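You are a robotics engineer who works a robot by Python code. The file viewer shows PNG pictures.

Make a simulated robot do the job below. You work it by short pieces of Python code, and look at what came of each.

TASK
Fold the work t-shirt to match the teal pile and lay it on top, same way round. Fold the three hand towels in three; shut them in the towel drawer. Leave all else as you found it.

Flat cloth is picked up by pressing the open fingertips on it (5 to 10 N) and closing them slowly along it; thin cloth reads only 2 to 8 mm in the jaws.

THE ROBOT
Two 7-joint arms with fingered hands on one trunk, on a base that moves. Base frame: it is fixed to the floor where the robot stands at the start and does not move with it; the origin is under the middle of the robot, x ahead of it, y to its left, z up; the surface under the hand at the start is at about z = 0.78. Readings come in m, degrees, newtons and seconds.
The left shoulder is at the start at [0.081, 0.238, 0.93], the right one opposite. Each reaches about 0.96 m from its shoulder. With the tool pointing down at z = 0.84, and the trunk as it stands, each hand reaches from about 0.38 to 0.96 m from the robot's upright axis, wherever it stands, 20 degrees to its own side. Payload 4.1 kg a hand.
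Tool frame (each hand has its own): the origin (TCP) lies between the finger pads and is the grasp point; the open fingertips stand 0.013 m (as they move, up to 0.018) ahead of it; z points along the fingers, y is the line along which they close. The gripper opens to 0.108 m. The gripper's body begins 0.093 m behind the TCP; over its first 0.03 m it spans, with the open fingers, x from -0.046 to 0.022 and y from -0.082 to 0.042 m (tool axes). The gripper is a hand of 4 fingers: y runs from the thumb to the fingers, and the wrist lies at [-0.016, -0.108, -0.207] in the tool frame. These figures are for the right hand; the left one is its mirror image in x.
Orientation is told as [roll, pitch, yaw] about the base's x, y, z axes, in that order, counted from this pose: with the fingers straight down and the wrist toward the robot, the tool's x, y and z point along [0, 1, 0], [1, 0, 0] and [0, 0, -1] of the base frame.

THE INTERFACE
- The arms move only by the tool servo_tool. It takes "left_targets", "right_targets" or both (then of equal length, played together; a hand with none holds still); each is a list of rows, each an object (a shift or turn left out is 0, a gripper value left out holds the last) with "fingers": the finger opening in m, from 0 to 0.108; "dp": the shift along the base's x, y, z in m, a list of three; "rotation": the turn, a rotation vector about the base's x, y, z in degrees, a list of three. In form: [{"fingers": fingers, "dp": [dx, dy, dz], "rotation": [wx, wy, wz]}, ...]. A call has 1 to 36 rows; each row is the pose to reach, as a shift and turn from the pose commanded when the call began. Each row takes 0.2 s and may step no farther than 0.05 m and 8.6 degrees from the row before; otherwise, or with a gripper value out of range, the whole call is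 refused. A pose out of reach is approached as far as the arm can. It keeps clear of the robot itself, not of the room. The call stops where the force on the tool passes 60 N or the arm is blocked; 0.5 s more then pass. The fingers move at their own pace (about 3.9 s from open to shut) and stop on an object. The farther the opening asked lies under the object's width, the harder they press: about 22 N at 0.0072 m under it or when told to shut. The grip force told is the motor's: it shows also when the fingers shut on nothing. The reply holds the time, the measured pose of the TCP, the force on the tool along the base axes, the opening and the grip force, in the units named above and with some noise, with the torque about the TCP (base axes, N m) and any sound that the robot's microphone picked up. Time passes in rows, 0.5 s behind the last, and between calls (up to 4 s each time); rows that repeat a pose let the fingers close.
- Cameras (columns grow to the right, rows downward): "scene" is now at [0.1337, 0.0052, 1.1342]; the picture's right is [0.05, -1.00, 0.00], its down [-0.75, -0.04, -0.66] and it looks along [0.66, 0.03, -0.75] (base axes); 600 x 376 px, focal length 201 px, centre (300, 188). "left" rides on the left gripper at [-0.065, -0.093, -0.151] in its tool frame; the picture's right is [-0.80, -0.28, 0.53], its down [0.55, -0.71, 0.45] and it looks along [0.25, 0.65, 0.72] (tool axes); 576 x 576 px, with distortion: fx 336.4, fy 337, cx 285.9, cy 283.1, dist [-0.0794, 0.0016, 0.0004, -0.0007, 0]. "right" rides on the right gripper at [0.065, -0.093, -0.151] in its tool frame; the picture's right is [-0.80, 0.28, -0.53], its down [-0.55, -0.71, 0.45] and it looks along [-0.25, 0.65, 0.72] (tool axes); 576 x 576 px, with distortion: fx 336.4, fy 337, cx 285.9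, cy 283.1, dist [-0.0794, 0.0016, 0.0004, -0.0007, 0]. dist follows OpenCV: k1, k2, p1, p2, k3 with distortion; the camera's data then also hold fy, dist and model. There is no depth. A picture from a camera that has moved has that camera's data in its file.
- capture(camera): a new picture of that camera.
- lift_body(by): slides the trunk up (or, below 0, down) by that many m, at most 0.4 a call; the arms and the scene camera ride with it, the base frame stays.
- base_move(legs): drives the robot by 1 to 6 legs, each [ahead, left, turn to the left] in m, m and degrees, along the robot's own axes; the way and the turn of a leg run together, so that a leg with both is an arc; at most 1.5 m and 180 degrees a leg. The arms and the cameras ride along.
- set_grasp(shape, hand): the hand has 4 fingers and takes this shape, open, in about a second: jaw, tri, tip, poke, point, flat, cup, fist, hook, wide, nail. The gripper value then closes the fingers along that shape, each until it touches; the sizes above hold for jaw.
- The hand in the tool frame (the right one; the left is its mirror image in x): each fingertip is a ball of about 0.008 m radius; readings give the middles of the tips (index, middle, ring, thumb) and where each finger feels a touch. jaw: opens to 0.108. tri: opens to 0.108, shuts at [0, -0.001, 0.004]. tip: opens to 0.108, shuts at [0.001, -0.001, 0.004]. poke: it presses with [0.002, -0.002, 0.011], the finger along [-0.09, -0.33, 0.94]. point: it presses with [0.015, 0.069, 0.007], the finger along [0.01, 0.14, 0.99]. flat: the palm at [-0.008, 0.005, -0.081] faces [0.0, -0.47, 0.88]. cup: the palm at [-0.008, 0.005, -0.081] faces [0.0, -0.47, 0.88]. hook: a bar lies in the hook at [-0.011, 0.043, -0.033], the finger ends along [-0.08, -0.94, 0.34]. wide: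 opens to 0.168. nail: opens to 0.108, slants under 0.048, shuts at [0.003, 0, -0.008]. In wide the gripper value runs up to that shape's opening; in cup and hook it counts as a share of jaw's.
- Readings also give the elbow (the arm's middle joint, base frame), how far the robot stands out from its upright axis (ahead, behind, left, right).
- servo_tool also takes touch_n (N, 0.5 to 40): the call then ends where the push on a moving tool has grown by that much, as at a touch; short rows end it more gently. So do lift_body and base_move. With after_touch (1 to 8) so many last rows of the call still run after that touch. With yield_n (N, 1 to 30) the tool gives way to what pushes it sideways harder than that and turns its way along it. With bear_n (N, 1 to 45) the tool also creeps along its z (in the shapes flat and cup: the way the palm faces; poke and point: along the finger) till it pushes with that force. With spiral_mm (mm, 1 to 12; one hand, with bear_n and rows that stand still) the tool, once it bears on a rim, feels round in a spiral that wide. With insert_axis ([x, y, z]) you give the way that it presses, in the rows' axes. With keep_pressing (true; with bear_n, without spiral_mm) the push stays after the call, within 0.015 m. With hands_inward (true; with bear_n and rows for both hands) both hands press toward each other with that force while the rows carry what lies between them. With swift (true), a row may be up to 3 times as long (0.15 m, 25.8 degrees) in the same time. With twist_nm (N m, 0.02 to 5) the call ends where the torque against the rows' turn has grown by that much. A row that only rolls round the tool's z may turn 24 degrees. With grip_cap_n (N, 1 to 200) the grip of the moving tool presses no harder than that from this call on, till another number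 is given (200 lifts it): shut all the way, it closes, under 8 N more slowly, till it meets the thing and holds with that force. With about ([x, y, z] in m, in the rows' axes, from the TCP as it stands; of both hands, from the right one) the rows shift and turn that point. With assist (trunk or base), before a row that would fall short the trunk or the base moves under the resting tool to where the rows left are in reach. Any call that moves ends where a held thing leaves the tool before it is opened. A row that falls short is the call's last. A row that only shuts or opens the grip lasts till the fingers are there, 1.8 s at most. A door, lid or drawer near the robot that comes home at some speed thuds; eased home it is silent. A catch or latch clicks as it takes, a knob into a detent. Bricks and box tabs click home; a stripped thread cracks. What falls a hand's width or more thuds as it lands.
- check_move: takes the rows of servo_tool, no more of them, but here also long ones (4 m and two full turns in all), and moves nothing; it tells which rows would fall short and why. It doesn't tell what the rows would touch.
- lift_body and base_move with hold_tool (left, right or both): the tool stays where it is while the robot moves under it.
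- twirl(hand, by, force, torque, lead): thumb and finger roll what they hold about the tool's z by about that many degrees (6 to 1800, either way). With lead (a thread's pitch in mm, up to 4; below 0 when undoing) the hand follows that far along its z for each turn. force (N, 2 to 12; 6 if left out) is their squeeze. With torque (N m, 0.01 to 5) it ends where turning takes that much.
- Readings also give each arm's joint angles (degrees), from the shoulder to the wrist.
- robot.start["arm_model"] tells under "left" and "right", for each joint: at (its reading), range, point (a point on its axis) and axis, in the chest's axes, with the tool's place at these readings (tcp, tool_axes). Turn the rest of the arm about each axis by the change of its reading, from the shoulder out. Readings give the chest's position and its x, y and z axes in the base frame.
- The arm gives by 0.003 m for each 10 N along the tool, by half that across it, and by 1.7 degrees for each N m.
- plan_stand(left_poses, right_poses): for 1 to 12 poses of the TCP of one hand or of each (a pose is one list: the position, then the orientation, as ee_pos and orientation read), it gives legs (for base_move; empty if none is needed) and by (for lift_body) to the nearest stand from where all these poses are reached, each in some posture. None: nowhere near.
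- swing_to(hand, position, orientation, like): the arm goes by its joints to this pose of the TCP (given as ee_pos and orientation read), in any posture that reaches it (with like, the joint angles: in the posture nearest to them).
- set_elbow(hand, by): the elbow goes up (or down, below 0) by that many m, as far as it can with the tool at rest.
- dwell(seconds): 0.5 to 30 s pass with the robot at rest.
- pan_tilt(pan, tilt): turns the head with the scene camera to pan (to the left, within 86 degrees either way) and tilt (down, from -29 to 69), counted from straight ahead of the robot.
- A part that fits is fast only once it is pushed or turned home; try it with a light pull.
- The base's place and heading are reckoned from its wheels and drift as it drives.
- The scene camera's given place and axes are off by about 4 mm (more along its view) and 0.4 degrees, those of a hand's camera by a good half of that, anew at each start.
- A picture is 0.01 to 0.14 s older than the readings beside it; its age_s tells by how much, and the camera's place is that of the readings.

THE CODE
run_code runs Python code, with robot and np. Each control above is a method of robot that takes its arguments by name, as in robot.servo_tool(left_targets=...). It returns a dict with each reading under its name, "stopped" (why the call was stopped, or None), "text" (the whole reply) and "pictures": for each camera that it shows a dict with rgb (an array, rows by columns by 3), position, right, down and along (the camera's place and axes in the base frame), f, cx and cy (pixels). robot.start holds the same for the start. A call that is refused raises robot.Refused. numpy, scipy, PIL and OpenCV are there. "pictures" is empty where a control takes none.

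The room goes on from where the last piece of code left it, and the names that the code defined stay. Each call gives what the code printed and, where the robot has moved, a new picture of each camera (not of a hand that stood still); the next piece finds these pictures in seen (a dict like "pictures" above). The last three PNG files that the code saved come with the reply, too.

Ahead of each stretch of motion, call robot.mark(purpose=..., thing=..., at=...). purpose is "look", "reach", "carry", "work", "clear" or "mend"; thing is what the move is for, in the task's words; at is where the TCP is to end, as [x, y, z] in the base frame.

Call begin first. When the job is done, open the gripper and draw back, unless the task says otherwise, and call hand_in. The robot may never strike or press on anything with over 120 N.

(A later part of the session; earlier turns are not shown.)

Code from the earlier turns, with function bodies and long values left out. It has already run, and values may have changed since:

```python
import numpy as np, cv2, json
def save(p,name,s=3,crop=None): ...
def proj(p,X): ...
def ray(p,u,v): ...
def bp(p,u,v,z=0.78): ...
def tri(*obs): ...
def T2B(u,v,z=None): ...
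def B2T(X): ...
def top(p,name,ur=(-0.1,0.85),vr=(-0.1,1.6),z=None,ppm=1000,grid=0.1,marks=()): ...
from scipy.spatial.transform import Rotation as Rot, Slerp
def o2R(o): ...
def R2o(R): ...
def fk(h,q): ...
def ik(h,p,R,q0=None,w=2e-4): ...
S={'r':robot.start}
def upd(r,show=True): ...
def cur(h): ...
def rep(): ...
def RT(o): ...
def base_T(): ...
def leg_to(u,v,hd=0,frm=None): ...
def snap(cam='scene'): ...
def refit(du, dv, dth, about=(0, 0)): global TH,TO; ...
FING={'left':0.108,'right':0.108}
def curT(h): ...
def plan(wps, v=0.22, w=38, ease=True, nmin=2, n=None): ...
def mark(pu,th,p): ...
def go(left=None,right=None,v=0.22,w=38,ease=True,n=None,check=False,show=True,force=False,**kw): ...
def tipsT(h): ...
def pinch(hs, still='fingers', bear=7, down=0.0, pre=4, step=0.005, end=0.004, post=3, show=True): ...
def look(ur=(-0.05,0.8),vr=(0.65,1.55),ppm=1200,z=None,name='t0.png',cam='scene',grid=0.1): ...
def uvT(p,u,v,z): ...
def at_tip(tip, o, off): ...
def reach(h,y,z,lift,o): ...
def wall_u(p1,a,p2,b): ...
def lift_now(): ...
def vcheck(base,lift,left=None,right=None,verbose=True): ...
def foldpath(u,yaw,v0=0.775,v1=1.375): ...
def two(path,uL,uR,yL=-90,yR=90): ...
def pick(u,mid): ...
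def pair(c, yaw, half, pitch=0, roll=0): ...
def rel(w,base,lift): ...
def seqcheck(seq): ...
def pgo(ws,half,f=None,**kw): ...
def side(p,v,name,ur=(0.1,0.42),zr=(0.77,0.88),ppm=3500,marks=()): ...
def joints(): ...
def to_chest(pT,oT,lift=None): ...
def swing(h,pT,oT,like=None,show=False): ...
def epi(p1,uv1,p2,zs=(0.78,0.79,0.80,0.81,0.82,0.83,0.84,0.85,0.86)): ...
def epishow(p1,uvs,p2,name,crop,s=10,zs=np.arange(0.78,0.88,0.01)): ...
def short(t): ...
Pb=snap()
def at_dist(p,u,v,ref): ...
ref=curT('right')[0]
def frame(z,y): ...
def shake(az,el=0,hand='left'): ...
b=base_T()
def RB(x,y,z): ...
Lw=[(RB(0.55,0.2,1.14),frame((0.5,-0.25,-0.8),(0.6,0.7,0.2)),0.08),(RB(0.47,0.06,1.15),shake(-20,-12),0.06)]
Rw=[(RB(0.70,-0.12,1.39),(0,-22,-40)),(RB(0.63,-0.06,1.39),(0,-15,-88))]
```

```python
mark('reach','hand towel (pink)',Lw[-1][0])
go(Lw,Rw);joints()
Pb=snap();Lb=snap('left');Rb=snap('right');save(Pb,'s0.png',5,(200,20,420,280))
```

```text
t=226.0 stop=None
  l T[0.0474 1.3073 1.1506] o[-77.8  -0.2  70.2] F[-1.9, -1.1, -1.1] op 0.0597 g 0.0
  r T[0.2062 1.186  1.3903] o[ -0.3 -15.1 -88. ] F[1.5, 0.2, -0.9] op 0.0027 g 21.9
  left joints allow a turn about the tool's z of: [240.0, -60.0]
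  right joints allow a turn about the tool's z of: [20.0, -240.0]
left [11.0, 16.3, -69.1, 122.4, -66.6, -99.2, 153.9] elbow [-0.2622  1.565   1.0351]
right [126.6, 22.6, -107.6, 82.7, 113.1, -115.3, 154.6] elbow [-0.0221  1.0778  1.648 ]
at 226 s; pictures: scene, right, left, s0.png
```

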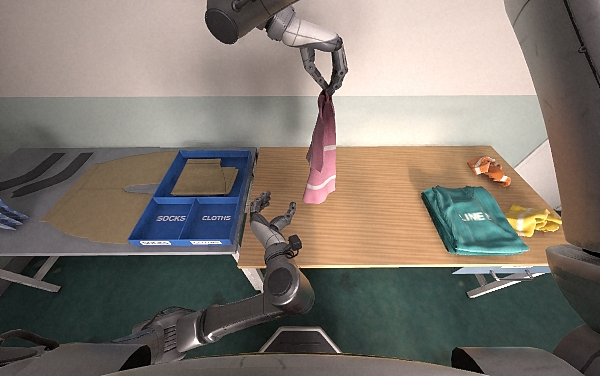

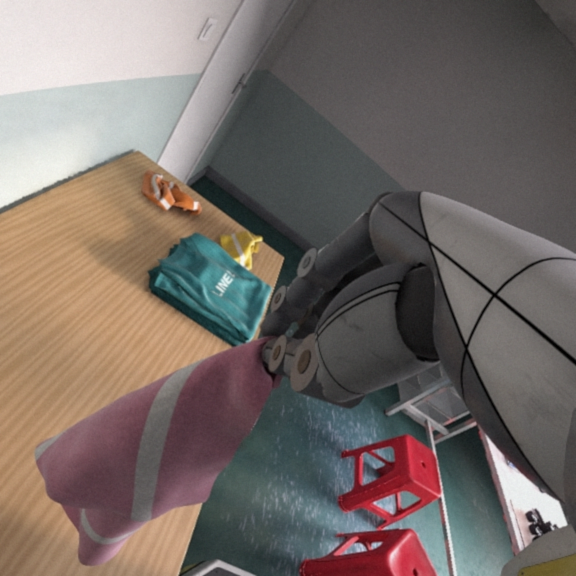

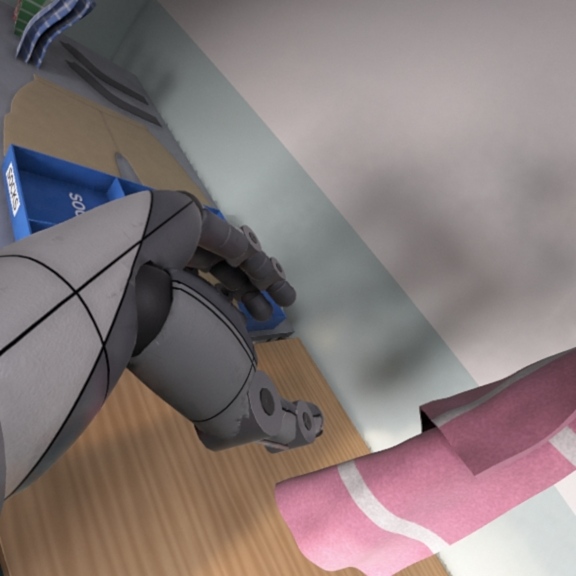

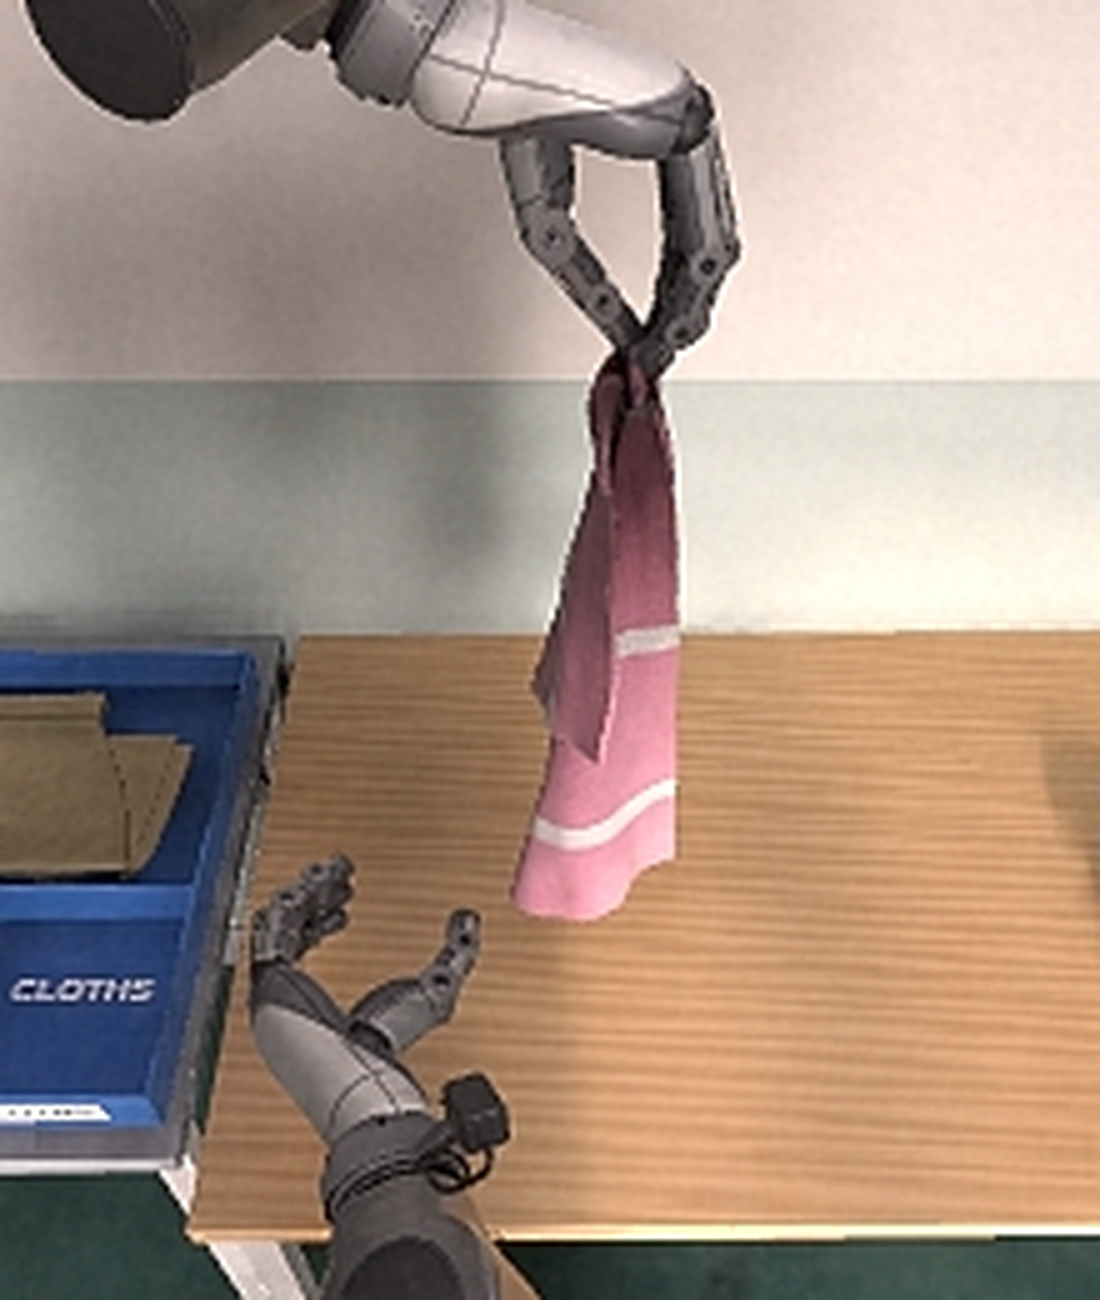

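```python
X,e=tri((Pb,319.6,173),(Lb,474,475),(Rb,205,502));C=B2T(X);print(C,np.round(e,4))
def edge_dir(X,obs):
    # direction of a straight edge leaving X, from one more pixel on it in each of two pictures
    ns=[]
    for p,uv0,uv in obs:
        ns.append(np.cross(ray(p,*uv0)[1],ray(p,*uv)[1]))
    d=np.linalg.svd(np.array([n/np.linalg.norm(n) for n in ns]))[2][-1]
    p,uv0,uv=obs[0]
    if (proj(p,X+0.01*d)-proj(p,X))@(np.array(uv)-np.array(uv0))<0: d=-d
    return B2T(X+d)-B2T(X)
print('long',edge_dir(X,[(Lb,(474,475),(440,430)),(Rb,(205,502),(150,518))]),'short',edge_dir(X,[(Lb,(474,475),(560,428)),(Rb,(205,502),(240,455)),(Pb,(319.6,173),(322,150))]))
print(B2T(tri((Rb,142,521),(Lb,434,421))[0]))
print(S['r']['right_fingertips'])
```

```text
[0.1363 1.1869 1.168 ] [0.0004 0.0006 0.0007]
long [ 0.7877  0.5475 -0.2823] short [ 0.2161 -0.0382  0.9756]
[0.1823 1.2201 1.1518]
[[0.0096, 0.0119, 0.005], [-0.0097, 0.0098, 0.0049], [-0.027, 0.0034, -0.0007], [0.002, -0.0026, 0.0014]]
at 226 s; pictures: none, as the robot has not moved
```

```python
G=C+0.017*np.array([0.788,0.547,-0.282])+0.02*np.array([0.216,-0.038,0.976]);print(G)
for az in (25,15,5):
    o=shake(az,-15);zt=o2R(o)[:,2]
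    Lw=[(tuple(G-0.075*np.array([0.85,0.45,-0.2])),shake(az-8,-15),0.04),(tuple(G),o,0.04)]
    if go(Lw,None,check=True,v=0.1): break
print(az)
go(Lw,None,v=0.1);print(tipsT('left'))
Pb=snap();save(Pb,'s0.png',8,(260,110,380,230))
```

```text
[0.154  1.1954 1.1827]
14 left hand would fall short: row 4, 5, 6, 7, 8, 9, 10, 11, 12, 13, 14 (row 4: the arm would meet the robot's body; short by 0.012 m and 3.0 degrees; no clear posture reaches the last pose from here; it does with the base -0.141 m ahead and -0.141 to the left; it does with the tool turned by [-10.0, 5.0, -10.0] degrees about the base axes; with assist the robot looks for a place from which the rows are in reach)
14 left hand would fall short: row 5, 6, 7, 8, 9, 10, 11, 12, 13, 14 (row 5: the arm would meet the robot's body; short by 0.02 m and 3.0 degrees; the last pose is in reach with the trunk moved by -0.55 m; with assist the robot looks for a place from which the rows are in reach)
14 left hand would fall short: row 6, 7, 8, 9, 10, 11, 12, 13, 14 (row 6: the arm would meet the robot's body; short by 0.008 m and 1.0 degrees; the last pose is in reach with the trunk moved by -0.55 m; with assist the robot looks for a place from which the rows are in reach)
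5
Traceback (most recent call last):
  File "code75", line 7, in <module>
    go(Lw,None,v=0.1);print(tipsT('left'))
    ~~^^^^^^^^^^^^^^^
  File "code10", line 8, in go
    if 'short' in txt and not force: raise RuntimeError(txt)
                                     ^^^^^^^^^^^^^^^^^^^^^^^
RuntimeError: left hand would fall short: row 6, 7, 8, 9, 10, 11, 12, 13, 14 (row 6: the arm would meet the robot's body; short by 0.008 m and 1.0 degrees; the last pose is in reach with the trunk moved by -0.55 m; with assist the robot looks for a place from which the rows are in reach)
at 230 s; pictures: scene
```

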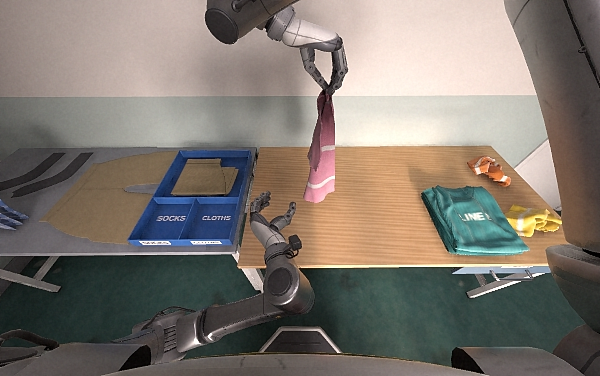

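```python
import io,contextlib
def ok(left=None,right=None,**kw):
    with contextlib.redirect_stdout(io.StringIO()): return go(left,right,check=True,**kw)
for el in (10,-15,-30,-45):
    print(el,[(az,ok([(tuple(G-0.07*np.array([0.95,0.25,-0.2])),shake(az-5,el),0.04),(tuple(G),shake(az,el),0.04)],None,v=0.1)) for az in (20,10,0,-10,-20)])
```

```text
10 [(20, False), (10, False), (0, False), (-10, False), (-20, False)]
-15 [(20, False), (10, False), (0, False), (-10, True), (-20, True)]
-30 [(20, False), (10, False), (0, False), (-10, False), (-20, True)]
-45 [(20, False), (10, False), (0, False), (-10, False), (-20, False)]
at 232 s; pictures: scene
```

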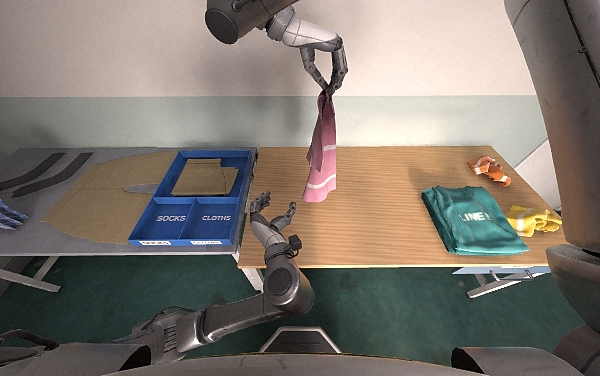

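```python
G2=G+np.array([0.002,0.001,0])
Lw=[(tuple(G2-0.065*np.array([0.95,0.1,-0.25])),shake(-14,-15),0.045),(tuple(G2),shake(-10,-15),0.045)]
go(Lw,None,v=0.1);print(tipsT('left'))
Pb=snap();save(Pb,'s0.png',8,(260,110,380,230))
```

```text
t=235.2 stop=None
  l T[0.156  1.1969 1.1823] o[-75.2   0.3  80. ] F[-3.2, 0.0, -0.5] op 0.0437 g 0.2
  r T[0.2059 1.1855 1.3904] o[ -0.3 -15.1 -87.9] F[1.0, -0.3, -1.5] op 0.0027 g 21.6
  left joints allow a turn about the tool's z of: [250.0, -20.0]
[[0.1671 1.2256 1.1894]
 [0.1623 1.2268 1.1717]
 [0.1548 1.228  1.1559]
 [0.1526 1.1663 1.1784]]
at 235 s; pictures: scene, left, s0.png
```

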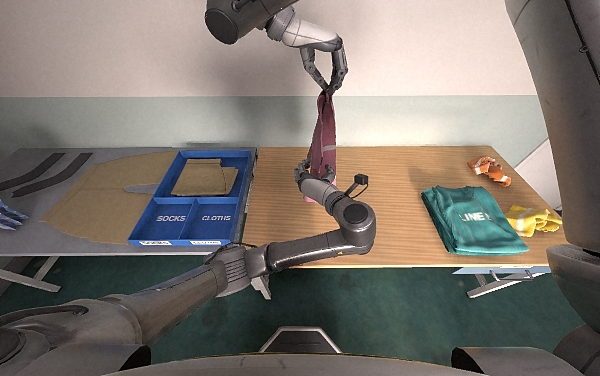

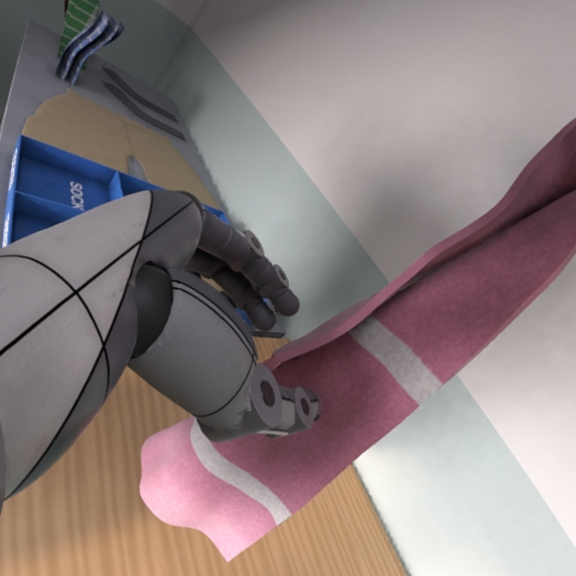

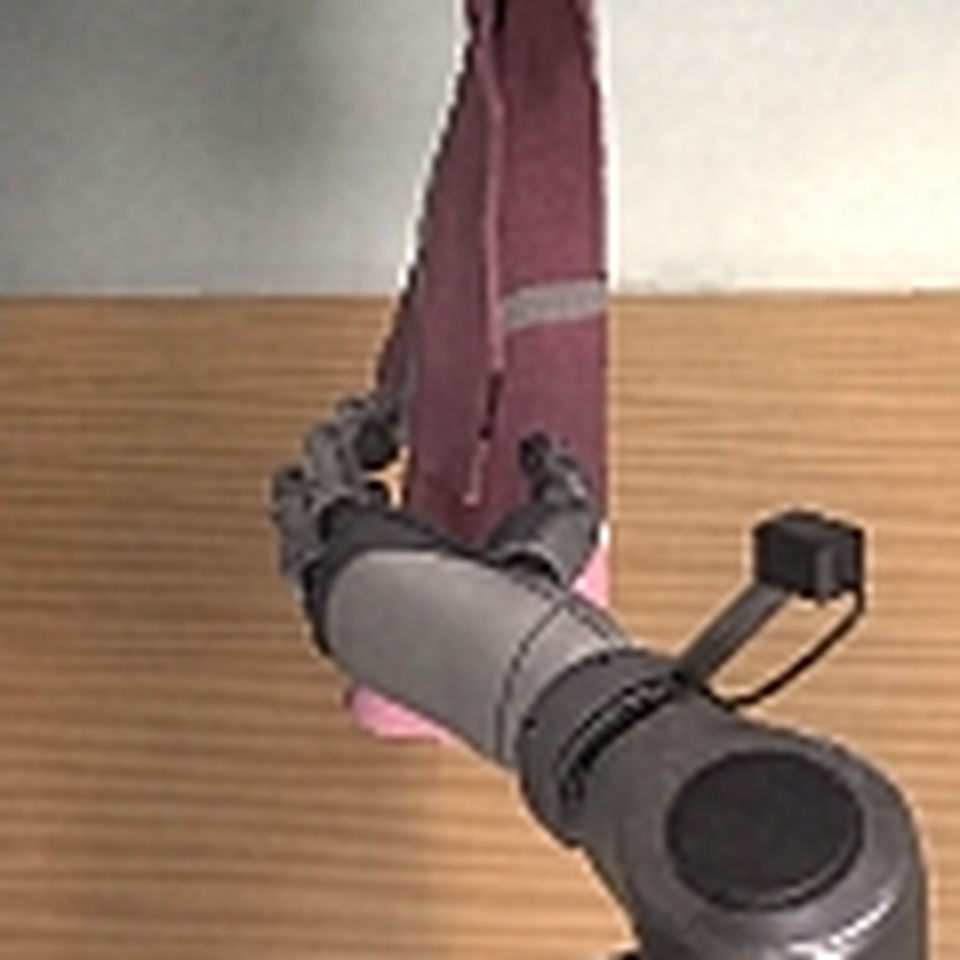

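```python
def shut(h,n=3,f=0.0):
    r=robot.servo_tool(**{h+'_targets':[{'fingers':f}]*n});FING[h]=f;return upd(r)
mark('work','hand towel (pink)',(0.27,1.357,1.32))
shut('left')
print(S['r']['left_fingertips'])
pL,oL0=curT('left');pR,oR0=curT('right');d0=np.linalg.norm(pL-pR);print(d0)
def spread(cen,d1,oL1,oR1,K=6,dmid=0.01,bow=(0,0,0)):
    pL,oL0=curT('left');pR,oR0=curT('right');c0=(pL+pR)/2;d0=np.linalg.norm(pL-pR);e0=(pL-pR)/d0;e1=np.array([0,1.,0])
    Lw=[];Rw=[]
    for s_ in np.linspace(0,1,K+1)[1:]:
        om=np.arccos(np.clip(e0@e1,-1,1));e=(np.sin((1-s_)*om)*e0+np.sin(s_*om)*e1)/np.sin(om) if om>1e-3 else e1
        d=d0+(d1-d0)*s_-dmid*np.sin(np.pi*s_);c=c0+(np.array(cen)-c0)*s_+np.array(bow)*np.sin(np.pi*s_)
        sl=lambda a,b: tuple(R2o(Slerp([0,1],Rot.from_matrix([o2R(a),o2R(b)]))(s_).as_matrix()))
        Lw.append((tuple(c+e*d/2),sl(oL0,oL1)));Rw.append((tuple(c-e*d/2),sl(oR0,oR1)))
    return Lw,Rw
Lw,Rw=spread((0.30,1.25,1.32),d0,(0,-30,0),(0,-30,0))
go(Lw,Rw,check=True)
```

```text
t=238.4 stop=None
  l T[0.1561 1.1968 1.1823] o[-75.2   0.3  80. ] F[-3.2, 0.1, -0.6] op 0.0000 g 22.2
  r T[0.206  1.1854 1.3904] o[ -0.3 -15.1 -87.9] F[1.1, -0.4, -1.6] op 0.0027 g 21.9
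  left joints allow a turn about the tool's z of: [250.0, -20.0]
[[-0.0112, 0.005, 0.0055], [0.0075, 0.0064, 0.0062], [0.0262, 0.0004, -0.0002], [-0.0012, -0.0106, 0.0053]]
0.2143032197611601
15 every row is in reach
at 239 s; pictures: scene, left
```

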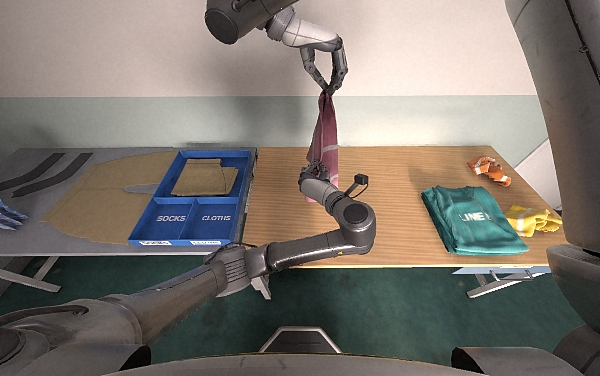

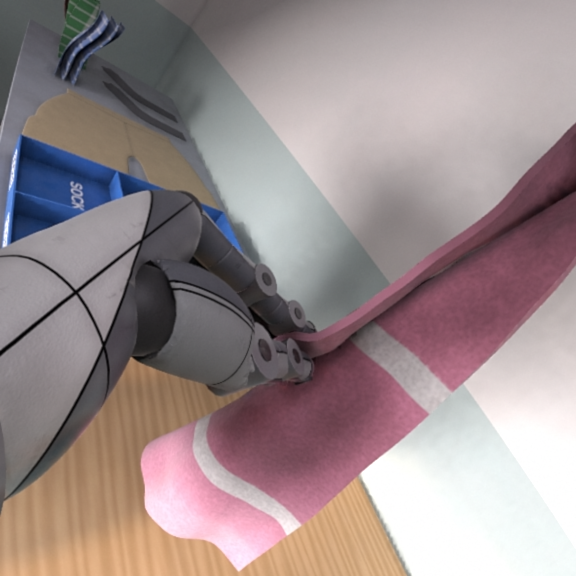

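```python
go(Lw,Rw,v=0.15,w=33);joints()
Pb=snap();save(Pb,'s0.png',5,(190,40,410,280))
```

```text
t=244.7 stop=None
  l T[0.3003 1.3577 1.3196] o[ -0.2 -30.2   0. ] F[-1.4, 0.2, -0.6] op 0.0000 g 22.4
  r T[0.3009 1.1437 1.3195] o[  0.6 -29.7  -0.3] F[0.8, -1.8, 0.8] op 0.0013 g 22.4
  left joints allow a turn about the tool's z of: [250.0, -40.0]
  right joints allow a turn about the tool's z of: [80.0, -360.0]
left [59.7, 41.0, -49.7, 117.4, 12.0, -88.4, 70.1] elbow [-0.0096  1.6589  1.296 ]
right [116.9, 52.7, -125.6, 119.0, 22.2, -60.1, 128.0] elbow [-0.0359  0.8639  1.618 ]
at 245 s; pictures: scene, right, left, s0.png
```

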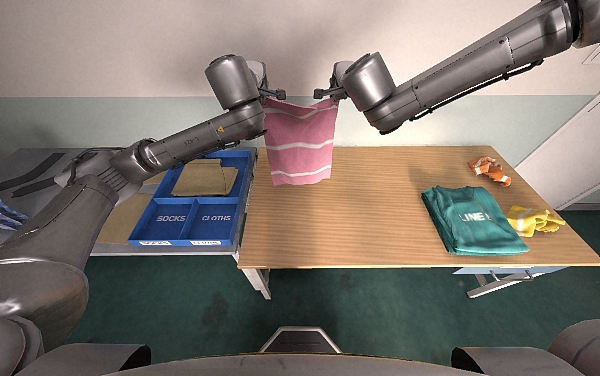

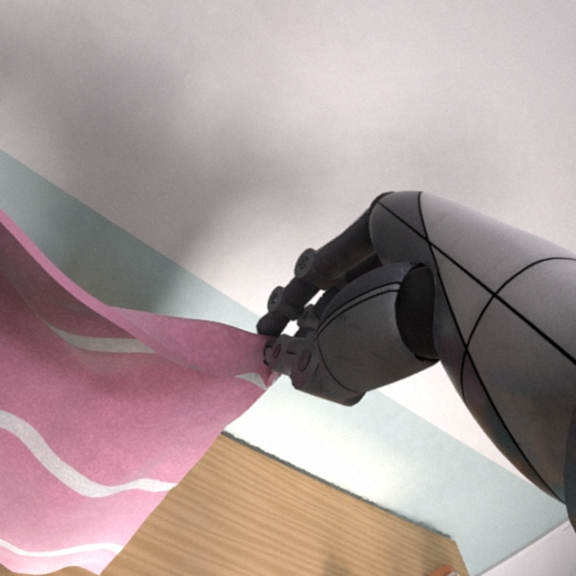

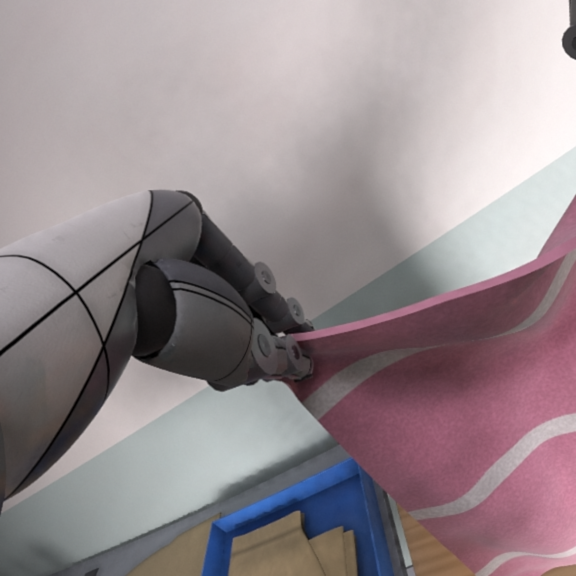

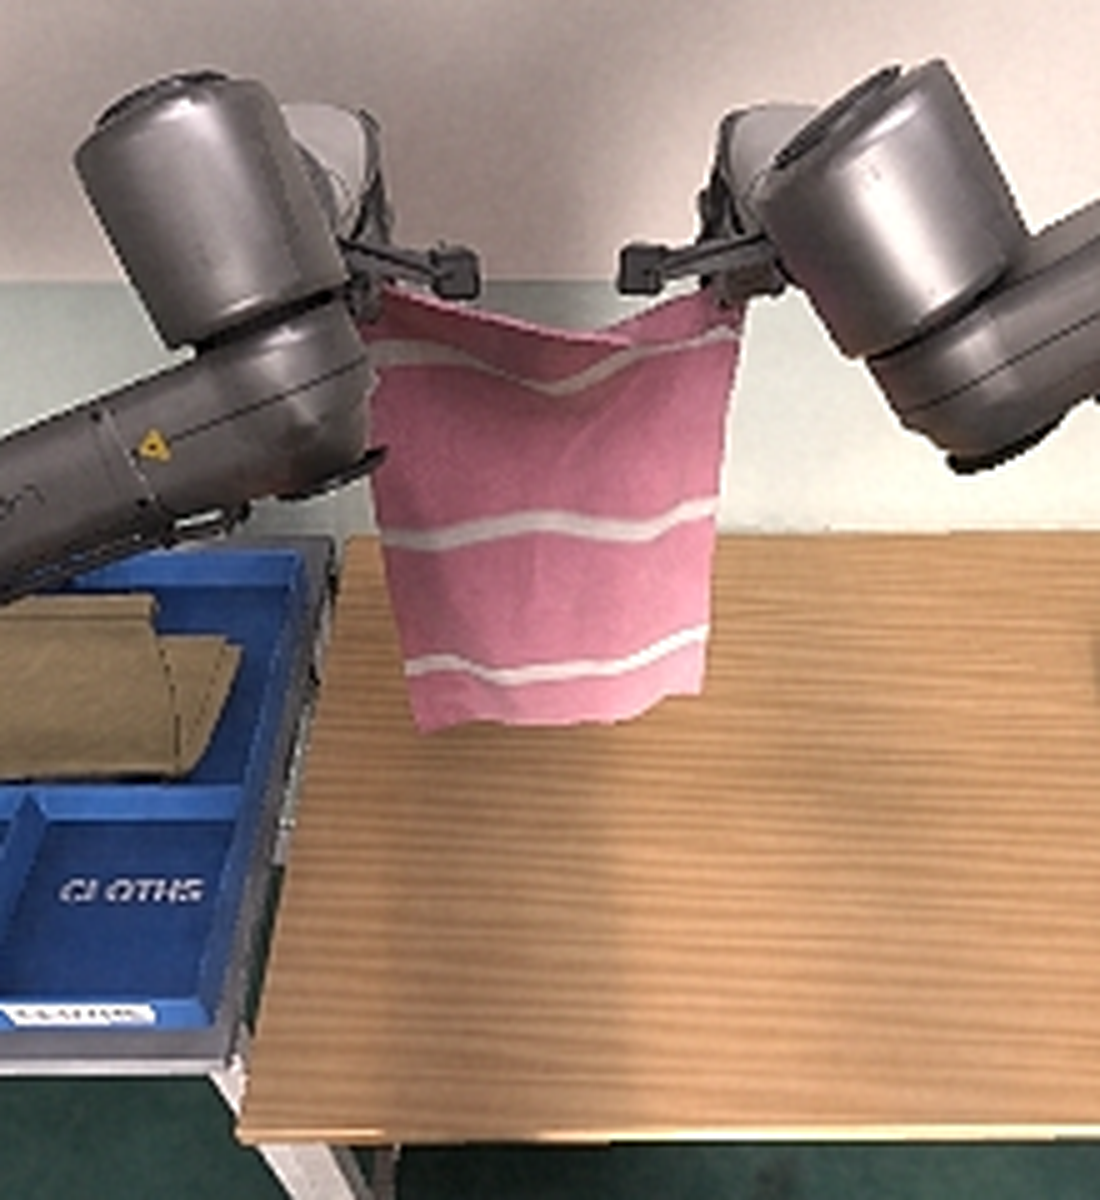

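```python
Lb=snap('left');Rb=snap('right')
X,e=tri((Pb,310,107.2),(Lb,541,256));print(B2T(X),e)
pL=curT('left')[0];pR=curT('right')[0];Vv=B2T(X);print(np.linalg.norm(pL-Vv)+np.linalg.norm(pR-Vv))
for n,a,p,b_ in (('midL',(190+383/5,40+538/5),Lb,(411,514)),('midR',(190+717/5,40+505/5),Rb,(176,486)),('lowL',(190+405/5,40+668/5),Lb,(477,573)),('lowR',(190+708/5,40+632/5),Rb,(122,549)),('topL',(190+370/5,40+350/5),Lb,(308,410))):
    X,e=tri((Pb,*a),(p,*b_));print(n,B2T(X),np.round(e,4))
ref=(0.30,1.25,1)
print(at_dist(Pb,190+420/5,40+735/5,(0.30,1.37,1)),at_dist(Pb,190+700/5,40+693/5,(0.33,1.13,1)))
```

```text
[0.3156 1.2141 1.2808] [0.002213075500320342, 0.00221307550032032]
0.2312254368996431
midL [0.3113 1.373  1.1284] [0.0037 0.0037]
midR [0.3309 1.1202 1.1404] [0.001 0.001]
lowL [0.3174 1.3713 0.9812] [0.0015 0.0015]
lowR [0.3367 1.1116 1.0026] [0.0028 0.0028]
topL [0.2598 1.351  1.3083] [0.0033 0.0033]
[0.3014 1.3627 0.9101] [0.3256 1.1094 0.9378]
at 249 s; pictures: none, as the robot has not moved
```

```python
def lay(path,V,half,skew=0.0,f=None,**kw):
    # path: (u,z,pitch,k); k shares the grips' skew between height (0) and depth (1)
    Lw=[((u,V+half,z),(0,p,0),f) for u,z,p,k in path]
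    Rw=[((u+skew*k,V-half,z-skew*(1-abs(k))),(0,p,0),f) for u,z,p,k in path]
    return go(Lw,Rw,**kw)
V=1.25;HT=0.1145;SK=0.025
mark('work','hand towel (pink)',(-0.03,V+HT,0.88))
lay([(0.40,1.27,-30,0),(0.43,1.21,-30,0),(0.36,1.15,-30,0.1),(0.22,1.05,-30,0.3),(0.08,0.95,-28,0.5),(-0.02,0.885,-25,0.6)],V,HT,SK,v=0.15)
joints()
Pb=look(z=0.782,ur=(-0.12,0.55),vr=(0.95,1.55),ppm=1800,grid=0.05)
```

```text
t=255.0 stop=None
  l T[-0.0205  1.3637  0.885 ] o[  0.1 -24.7  -0.3] F[0.0, 1.1, 1.0] op 0.0000 g 22.0
  r T[-0.0057  1.136   0.8759] o[ -0.2 -25.1   0. ] F[0.5, -1.7, 1.8] op 0.0013 g 22.2
  left joints allow a turn about the tool's z of: [150.0, -70.0]
  right joints allow a turn about the tool's z of: [70.0, -250.0]
left [4.6, 36.8, -76.8, 111.2, -51.8, -73.1, 96.6] elbow [-0.3101  1.6928  1.08  ]
right [42.1, 36.0, -120.0, 111.3, -32.0, -96.9, 129.0] elbow [-0.1029  0.8332  1.164 ]
at 255 s; pictures: scene, right, left, t0.png
```

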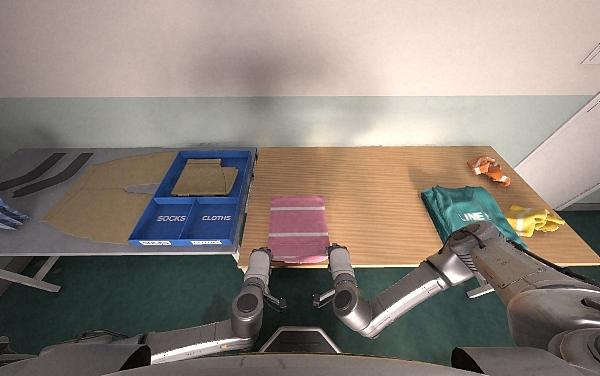

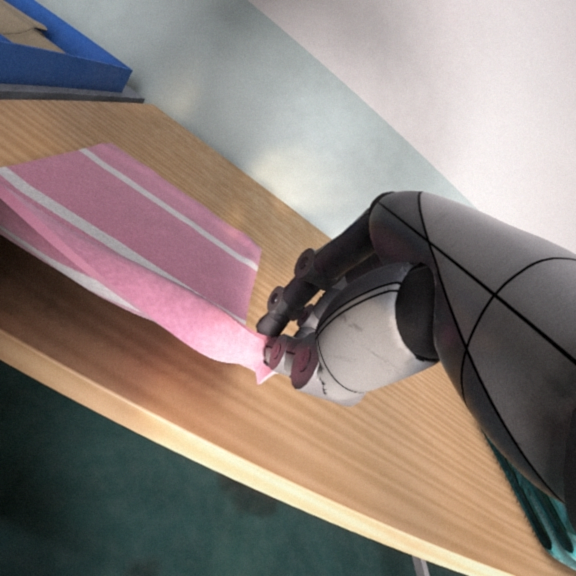

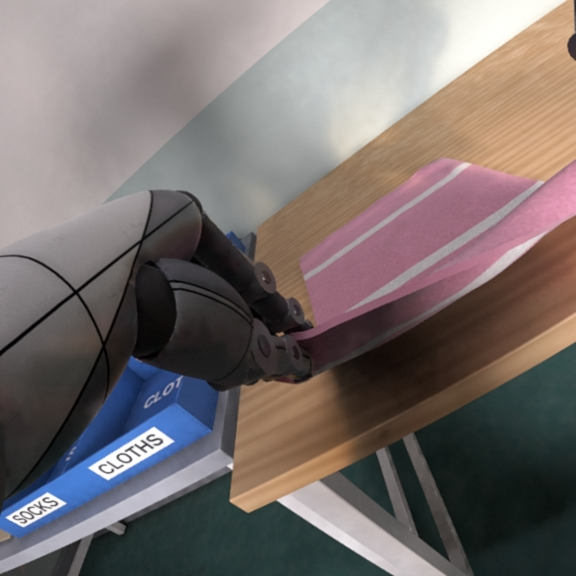

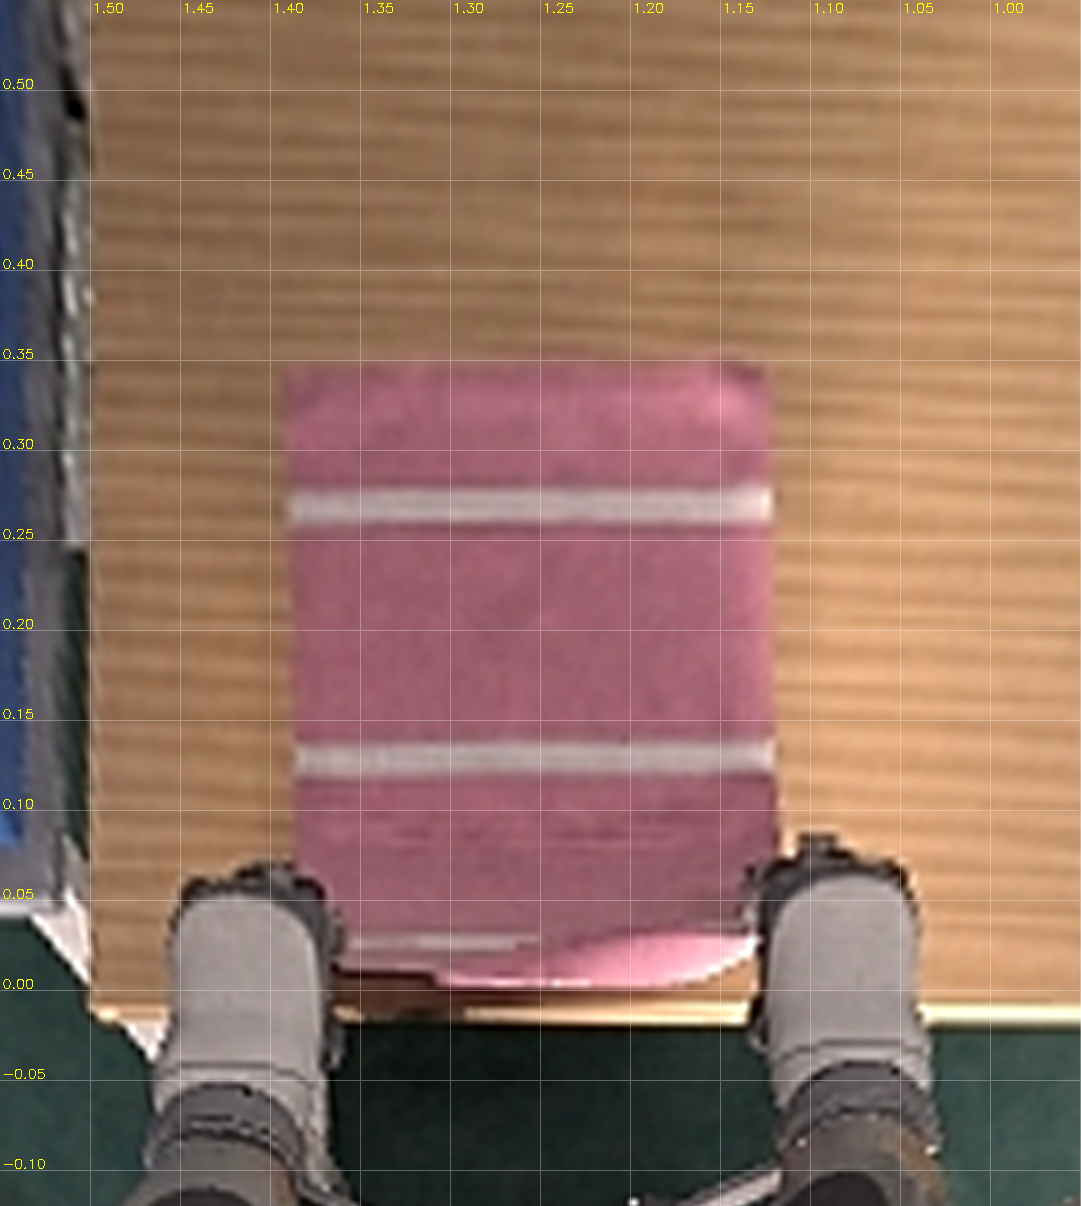

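```python
Lb=snap('left');Rb=snap('right')
for n,l,r in (('farL',(298,260),(105,143)),('farR',(447,157),(262,248)),('s1L',(305,278),(85,151)),('s1R',(466,165),(256,266))):
    X,e=tri((Lb,*l),(Rb,*r));print(n,B2T(X),np.round(e,4),B2T(bp(Lb,*l,0.783))[:2],B2T(bp(Rb,*r,0.783))[:2])
print('edge',B2T(bp(Lb,231,499,0.78)),B2T(bp(Rb,130,415,0.78)))
for p in (-25,-12,0): lay([(-0.06,0.875,(p-25)/2,0.6),(-0.11,0.87,p,0.7),(-0.04,0.90,p,0.0),(0.03,0.87,0,-0.5),(0.085,0.81,0,-1)],V,HT,SK,v=0.1,check=True)
```

```text
farL [0.3313 1.3962 0.7908] [0.0014 0.0014] [0.3556 1.4008] [0.3479 1.4031]
farR [0.3142 1.132  0.7995] [0.0028 0.0028] [0.3491 1.12  ] [0.3673 1.124 ]
s1L [0.2836 1.3955 0.7816] [0.001 0.001] [0.278  1.3945] [0.2828 1.3949]
s1R [0.2741 1.1289 0.7887] [0.0012 0.0012] [0.2841 1.125 ] [0.2906 1.1261]
edge [-0.0048  1.5031  0.78  ] [-0.0118  1.1816  0.78  ]
21 every row is in reach
19 every row is in reach
19 every row is in reach
at 256 s; pictures: scene
```

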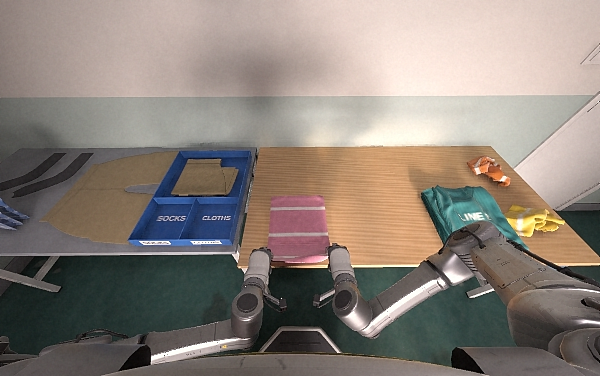

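```python
lay([(-0.065,0.878,-20,0.6),(-0.115,0.872,-14,0.7)],V,HT,SK,v=0.1,show=False)
Pb=look(z=0.782,ur=(-0.15,0.35),vr=(1.0,1.5),ppm=1800,grid=0.05,name='t1.png')
lay([(-0.085,0.90,-10,0.4),(-0.035,0.912,-4,0.0),(0.03,0.88,5,-0.5),(0.072,0.82,14,-0.9)],V,HT,SK,v=0.1)
Pb=look(z=0.785,ur=(-0.15,0.35),vr=(1.0,1.5),ppm=1800,grid=0.05);joints()
```

```text
t=261.5 stop=None
  l T[0.0719 1.3643 0.8199] o[ 0.2 14.1 -0.2] F[0.9, 1.2, 0.5] op 0.0000 g 22.0
  r T[0.0498 1.135  0.8176] o[ 0.1 13.8  0. ] F[0.2, 1.0, 0.9] op 0.0013 g 22.0
  left joints allow a turn about the tool's z of: [70.0, -60.0]
  right joints allow a turn about the tool's z of: [70.0, -360.0]
left [22.0, 30.9, -64.3, 101.8, 10.9, -74.5, 70.9] elbow [-0.1866  1.6502  1.092 ]
right [50.2, 39.4, -104.9, 106.0, 16.6, -63.1, 108.3] elbow [-0.063  0.829  1.215]
at 262 s; pictures: scene, right, left, t1.png, t0.png
```

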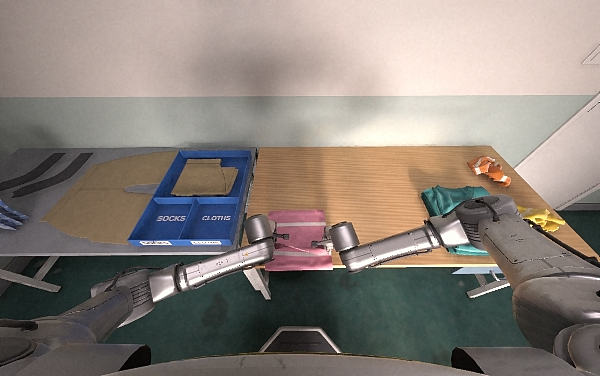

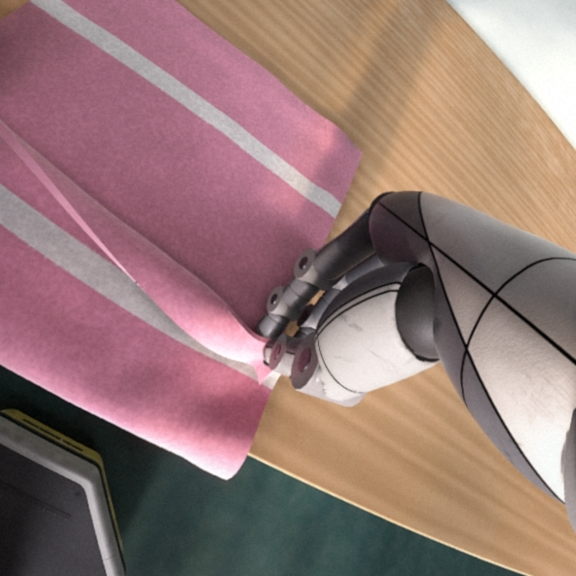

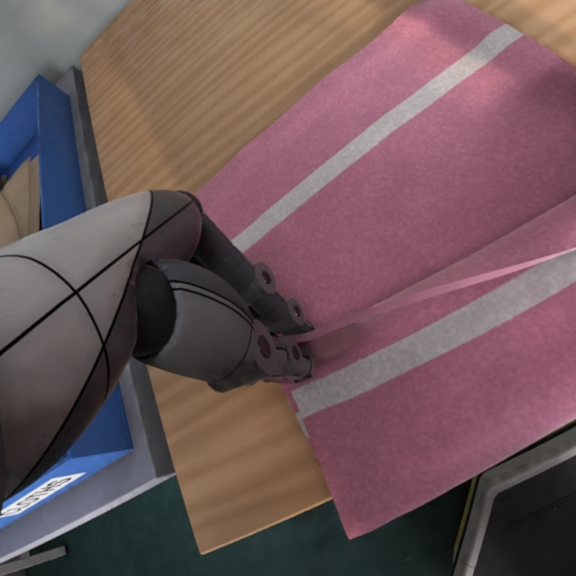

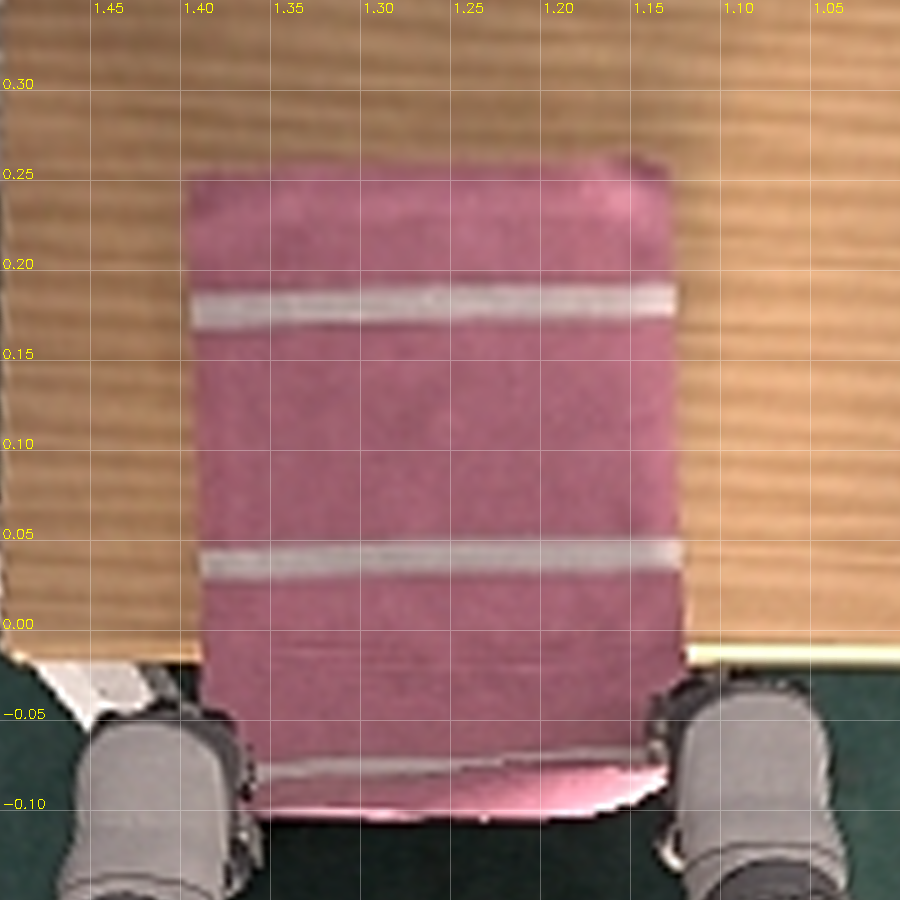

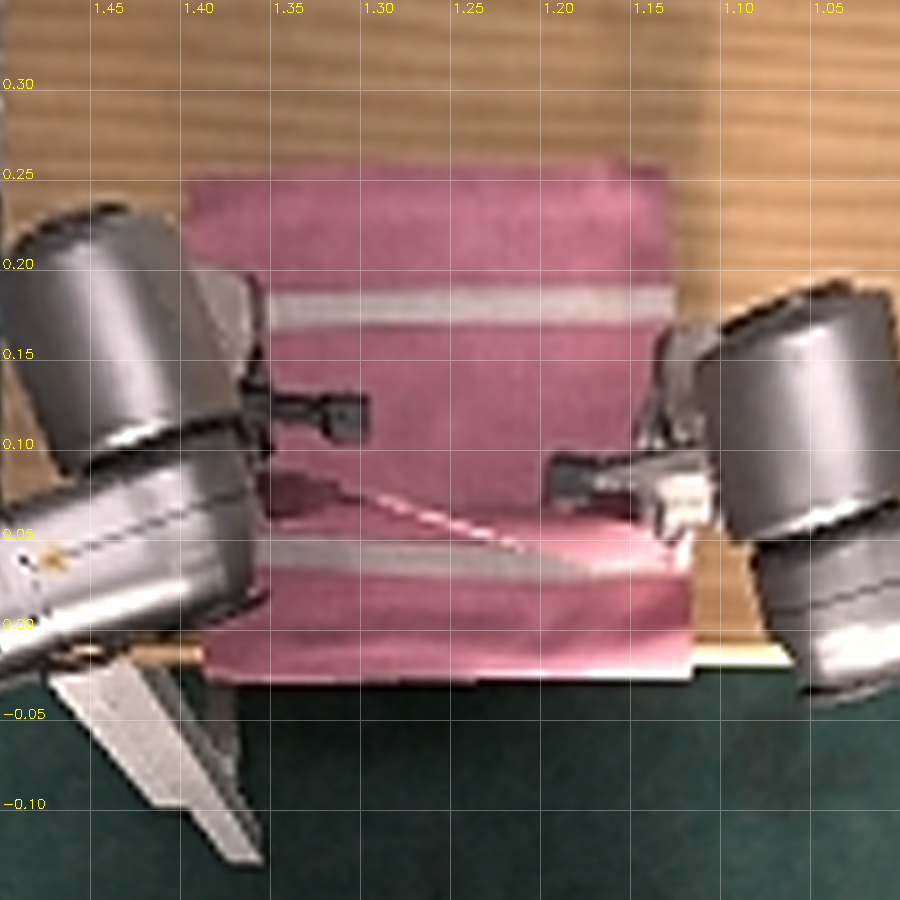

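```python
mark('clear','hand towel (pink)',(0.12,V+HT,0.85))
go([((0.079,V+HT,0.806),(0,14,0))],[((0.056,V-HT,0.806),(0,12,0))],v=0.04,show=False)
go([((0.088,V+HT,0.807),(0,12,0),0.03)],[((0.066,V-HT,0.807),(0,10,0),0.03)],n=5,ease=False,show=False)
go([((0.115,V+HT,0.812),(0,6,0),0.034),((0.15,V+HT,0.85),(0,0,0),0.034)],[((0.095,V-HT+0.005,0.808),(0,4,0),0.034),((0.135,V-HT+0.01,0.85),(0,0,0),0.034)],v=0.07)
Pb=look(z=0.785,ur=(-0.15,0.35),vr=(1.0,1.5),ppm=1800,grid=0.05)
```

```text
t=267.0 stop=None
  l T[0.1504 1.3639 0.8501] o[ 0.   0.  -0.1] F[1.5, -0.1, -0.2] op 0.0319 g 0.0
  r T[0.1356 1.146  0.85  ] o[0.2 0.3 0.2] F[0.1, 0.3, -0.2] op 0.0329 g 0.1
  left joints allow a turn about the tool's z of: [70.0, -50.0]
  right joints allow a turn about the tool's z of: [70.0, -360.0]
at 267 s; pictures: scene, right, left, t0.png
```

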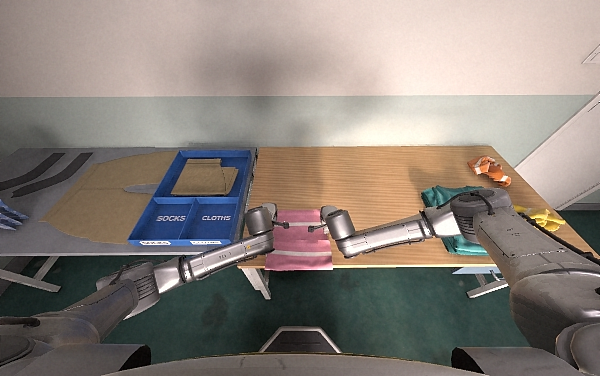

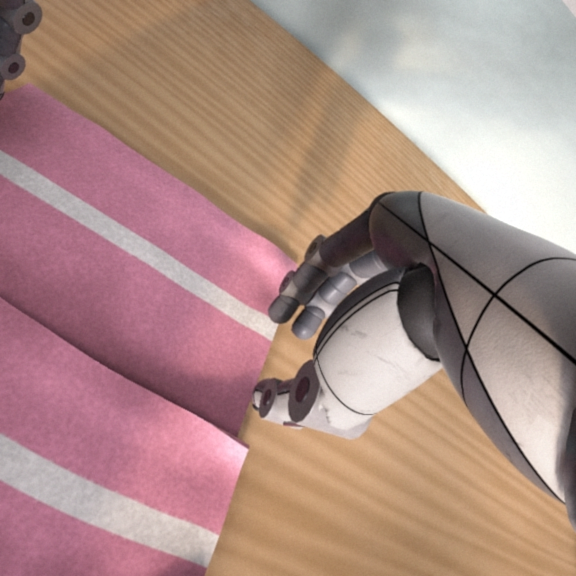

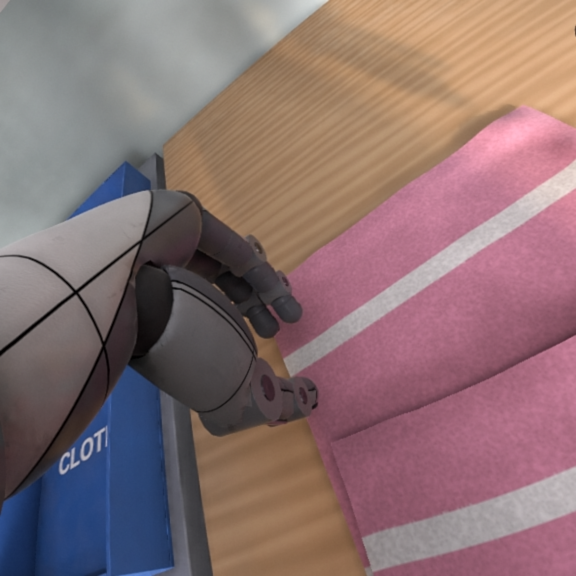

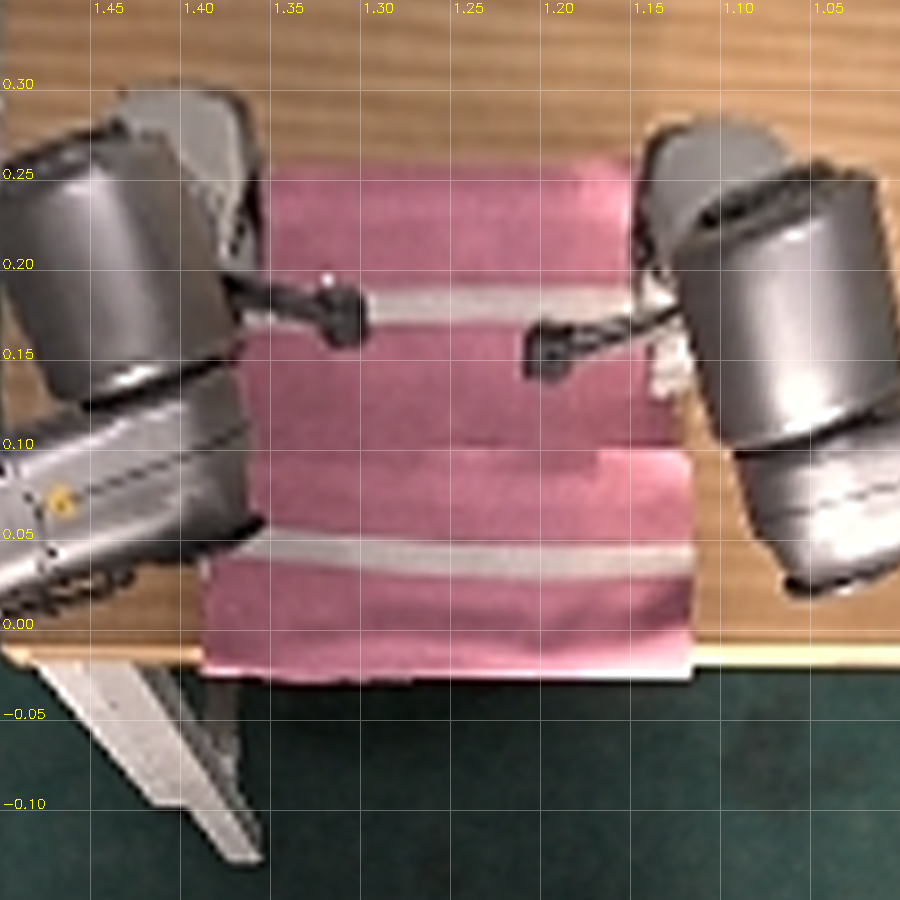

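```python
Lb=snap('left');Rb=snap('right')
top(Lb,'t0.png',ur=(0.0,0.32),vr=(1.08,1.45),ppm=2500,grid=0.05,z=0.783);top(Rb,'t1.png',ur=(0.0,0.32),vr=(1.08,1.45),ppm=2500,grid=0.05,z=0.783)
```

```text
at 267 s; pictures: t0.png, t1.png
```

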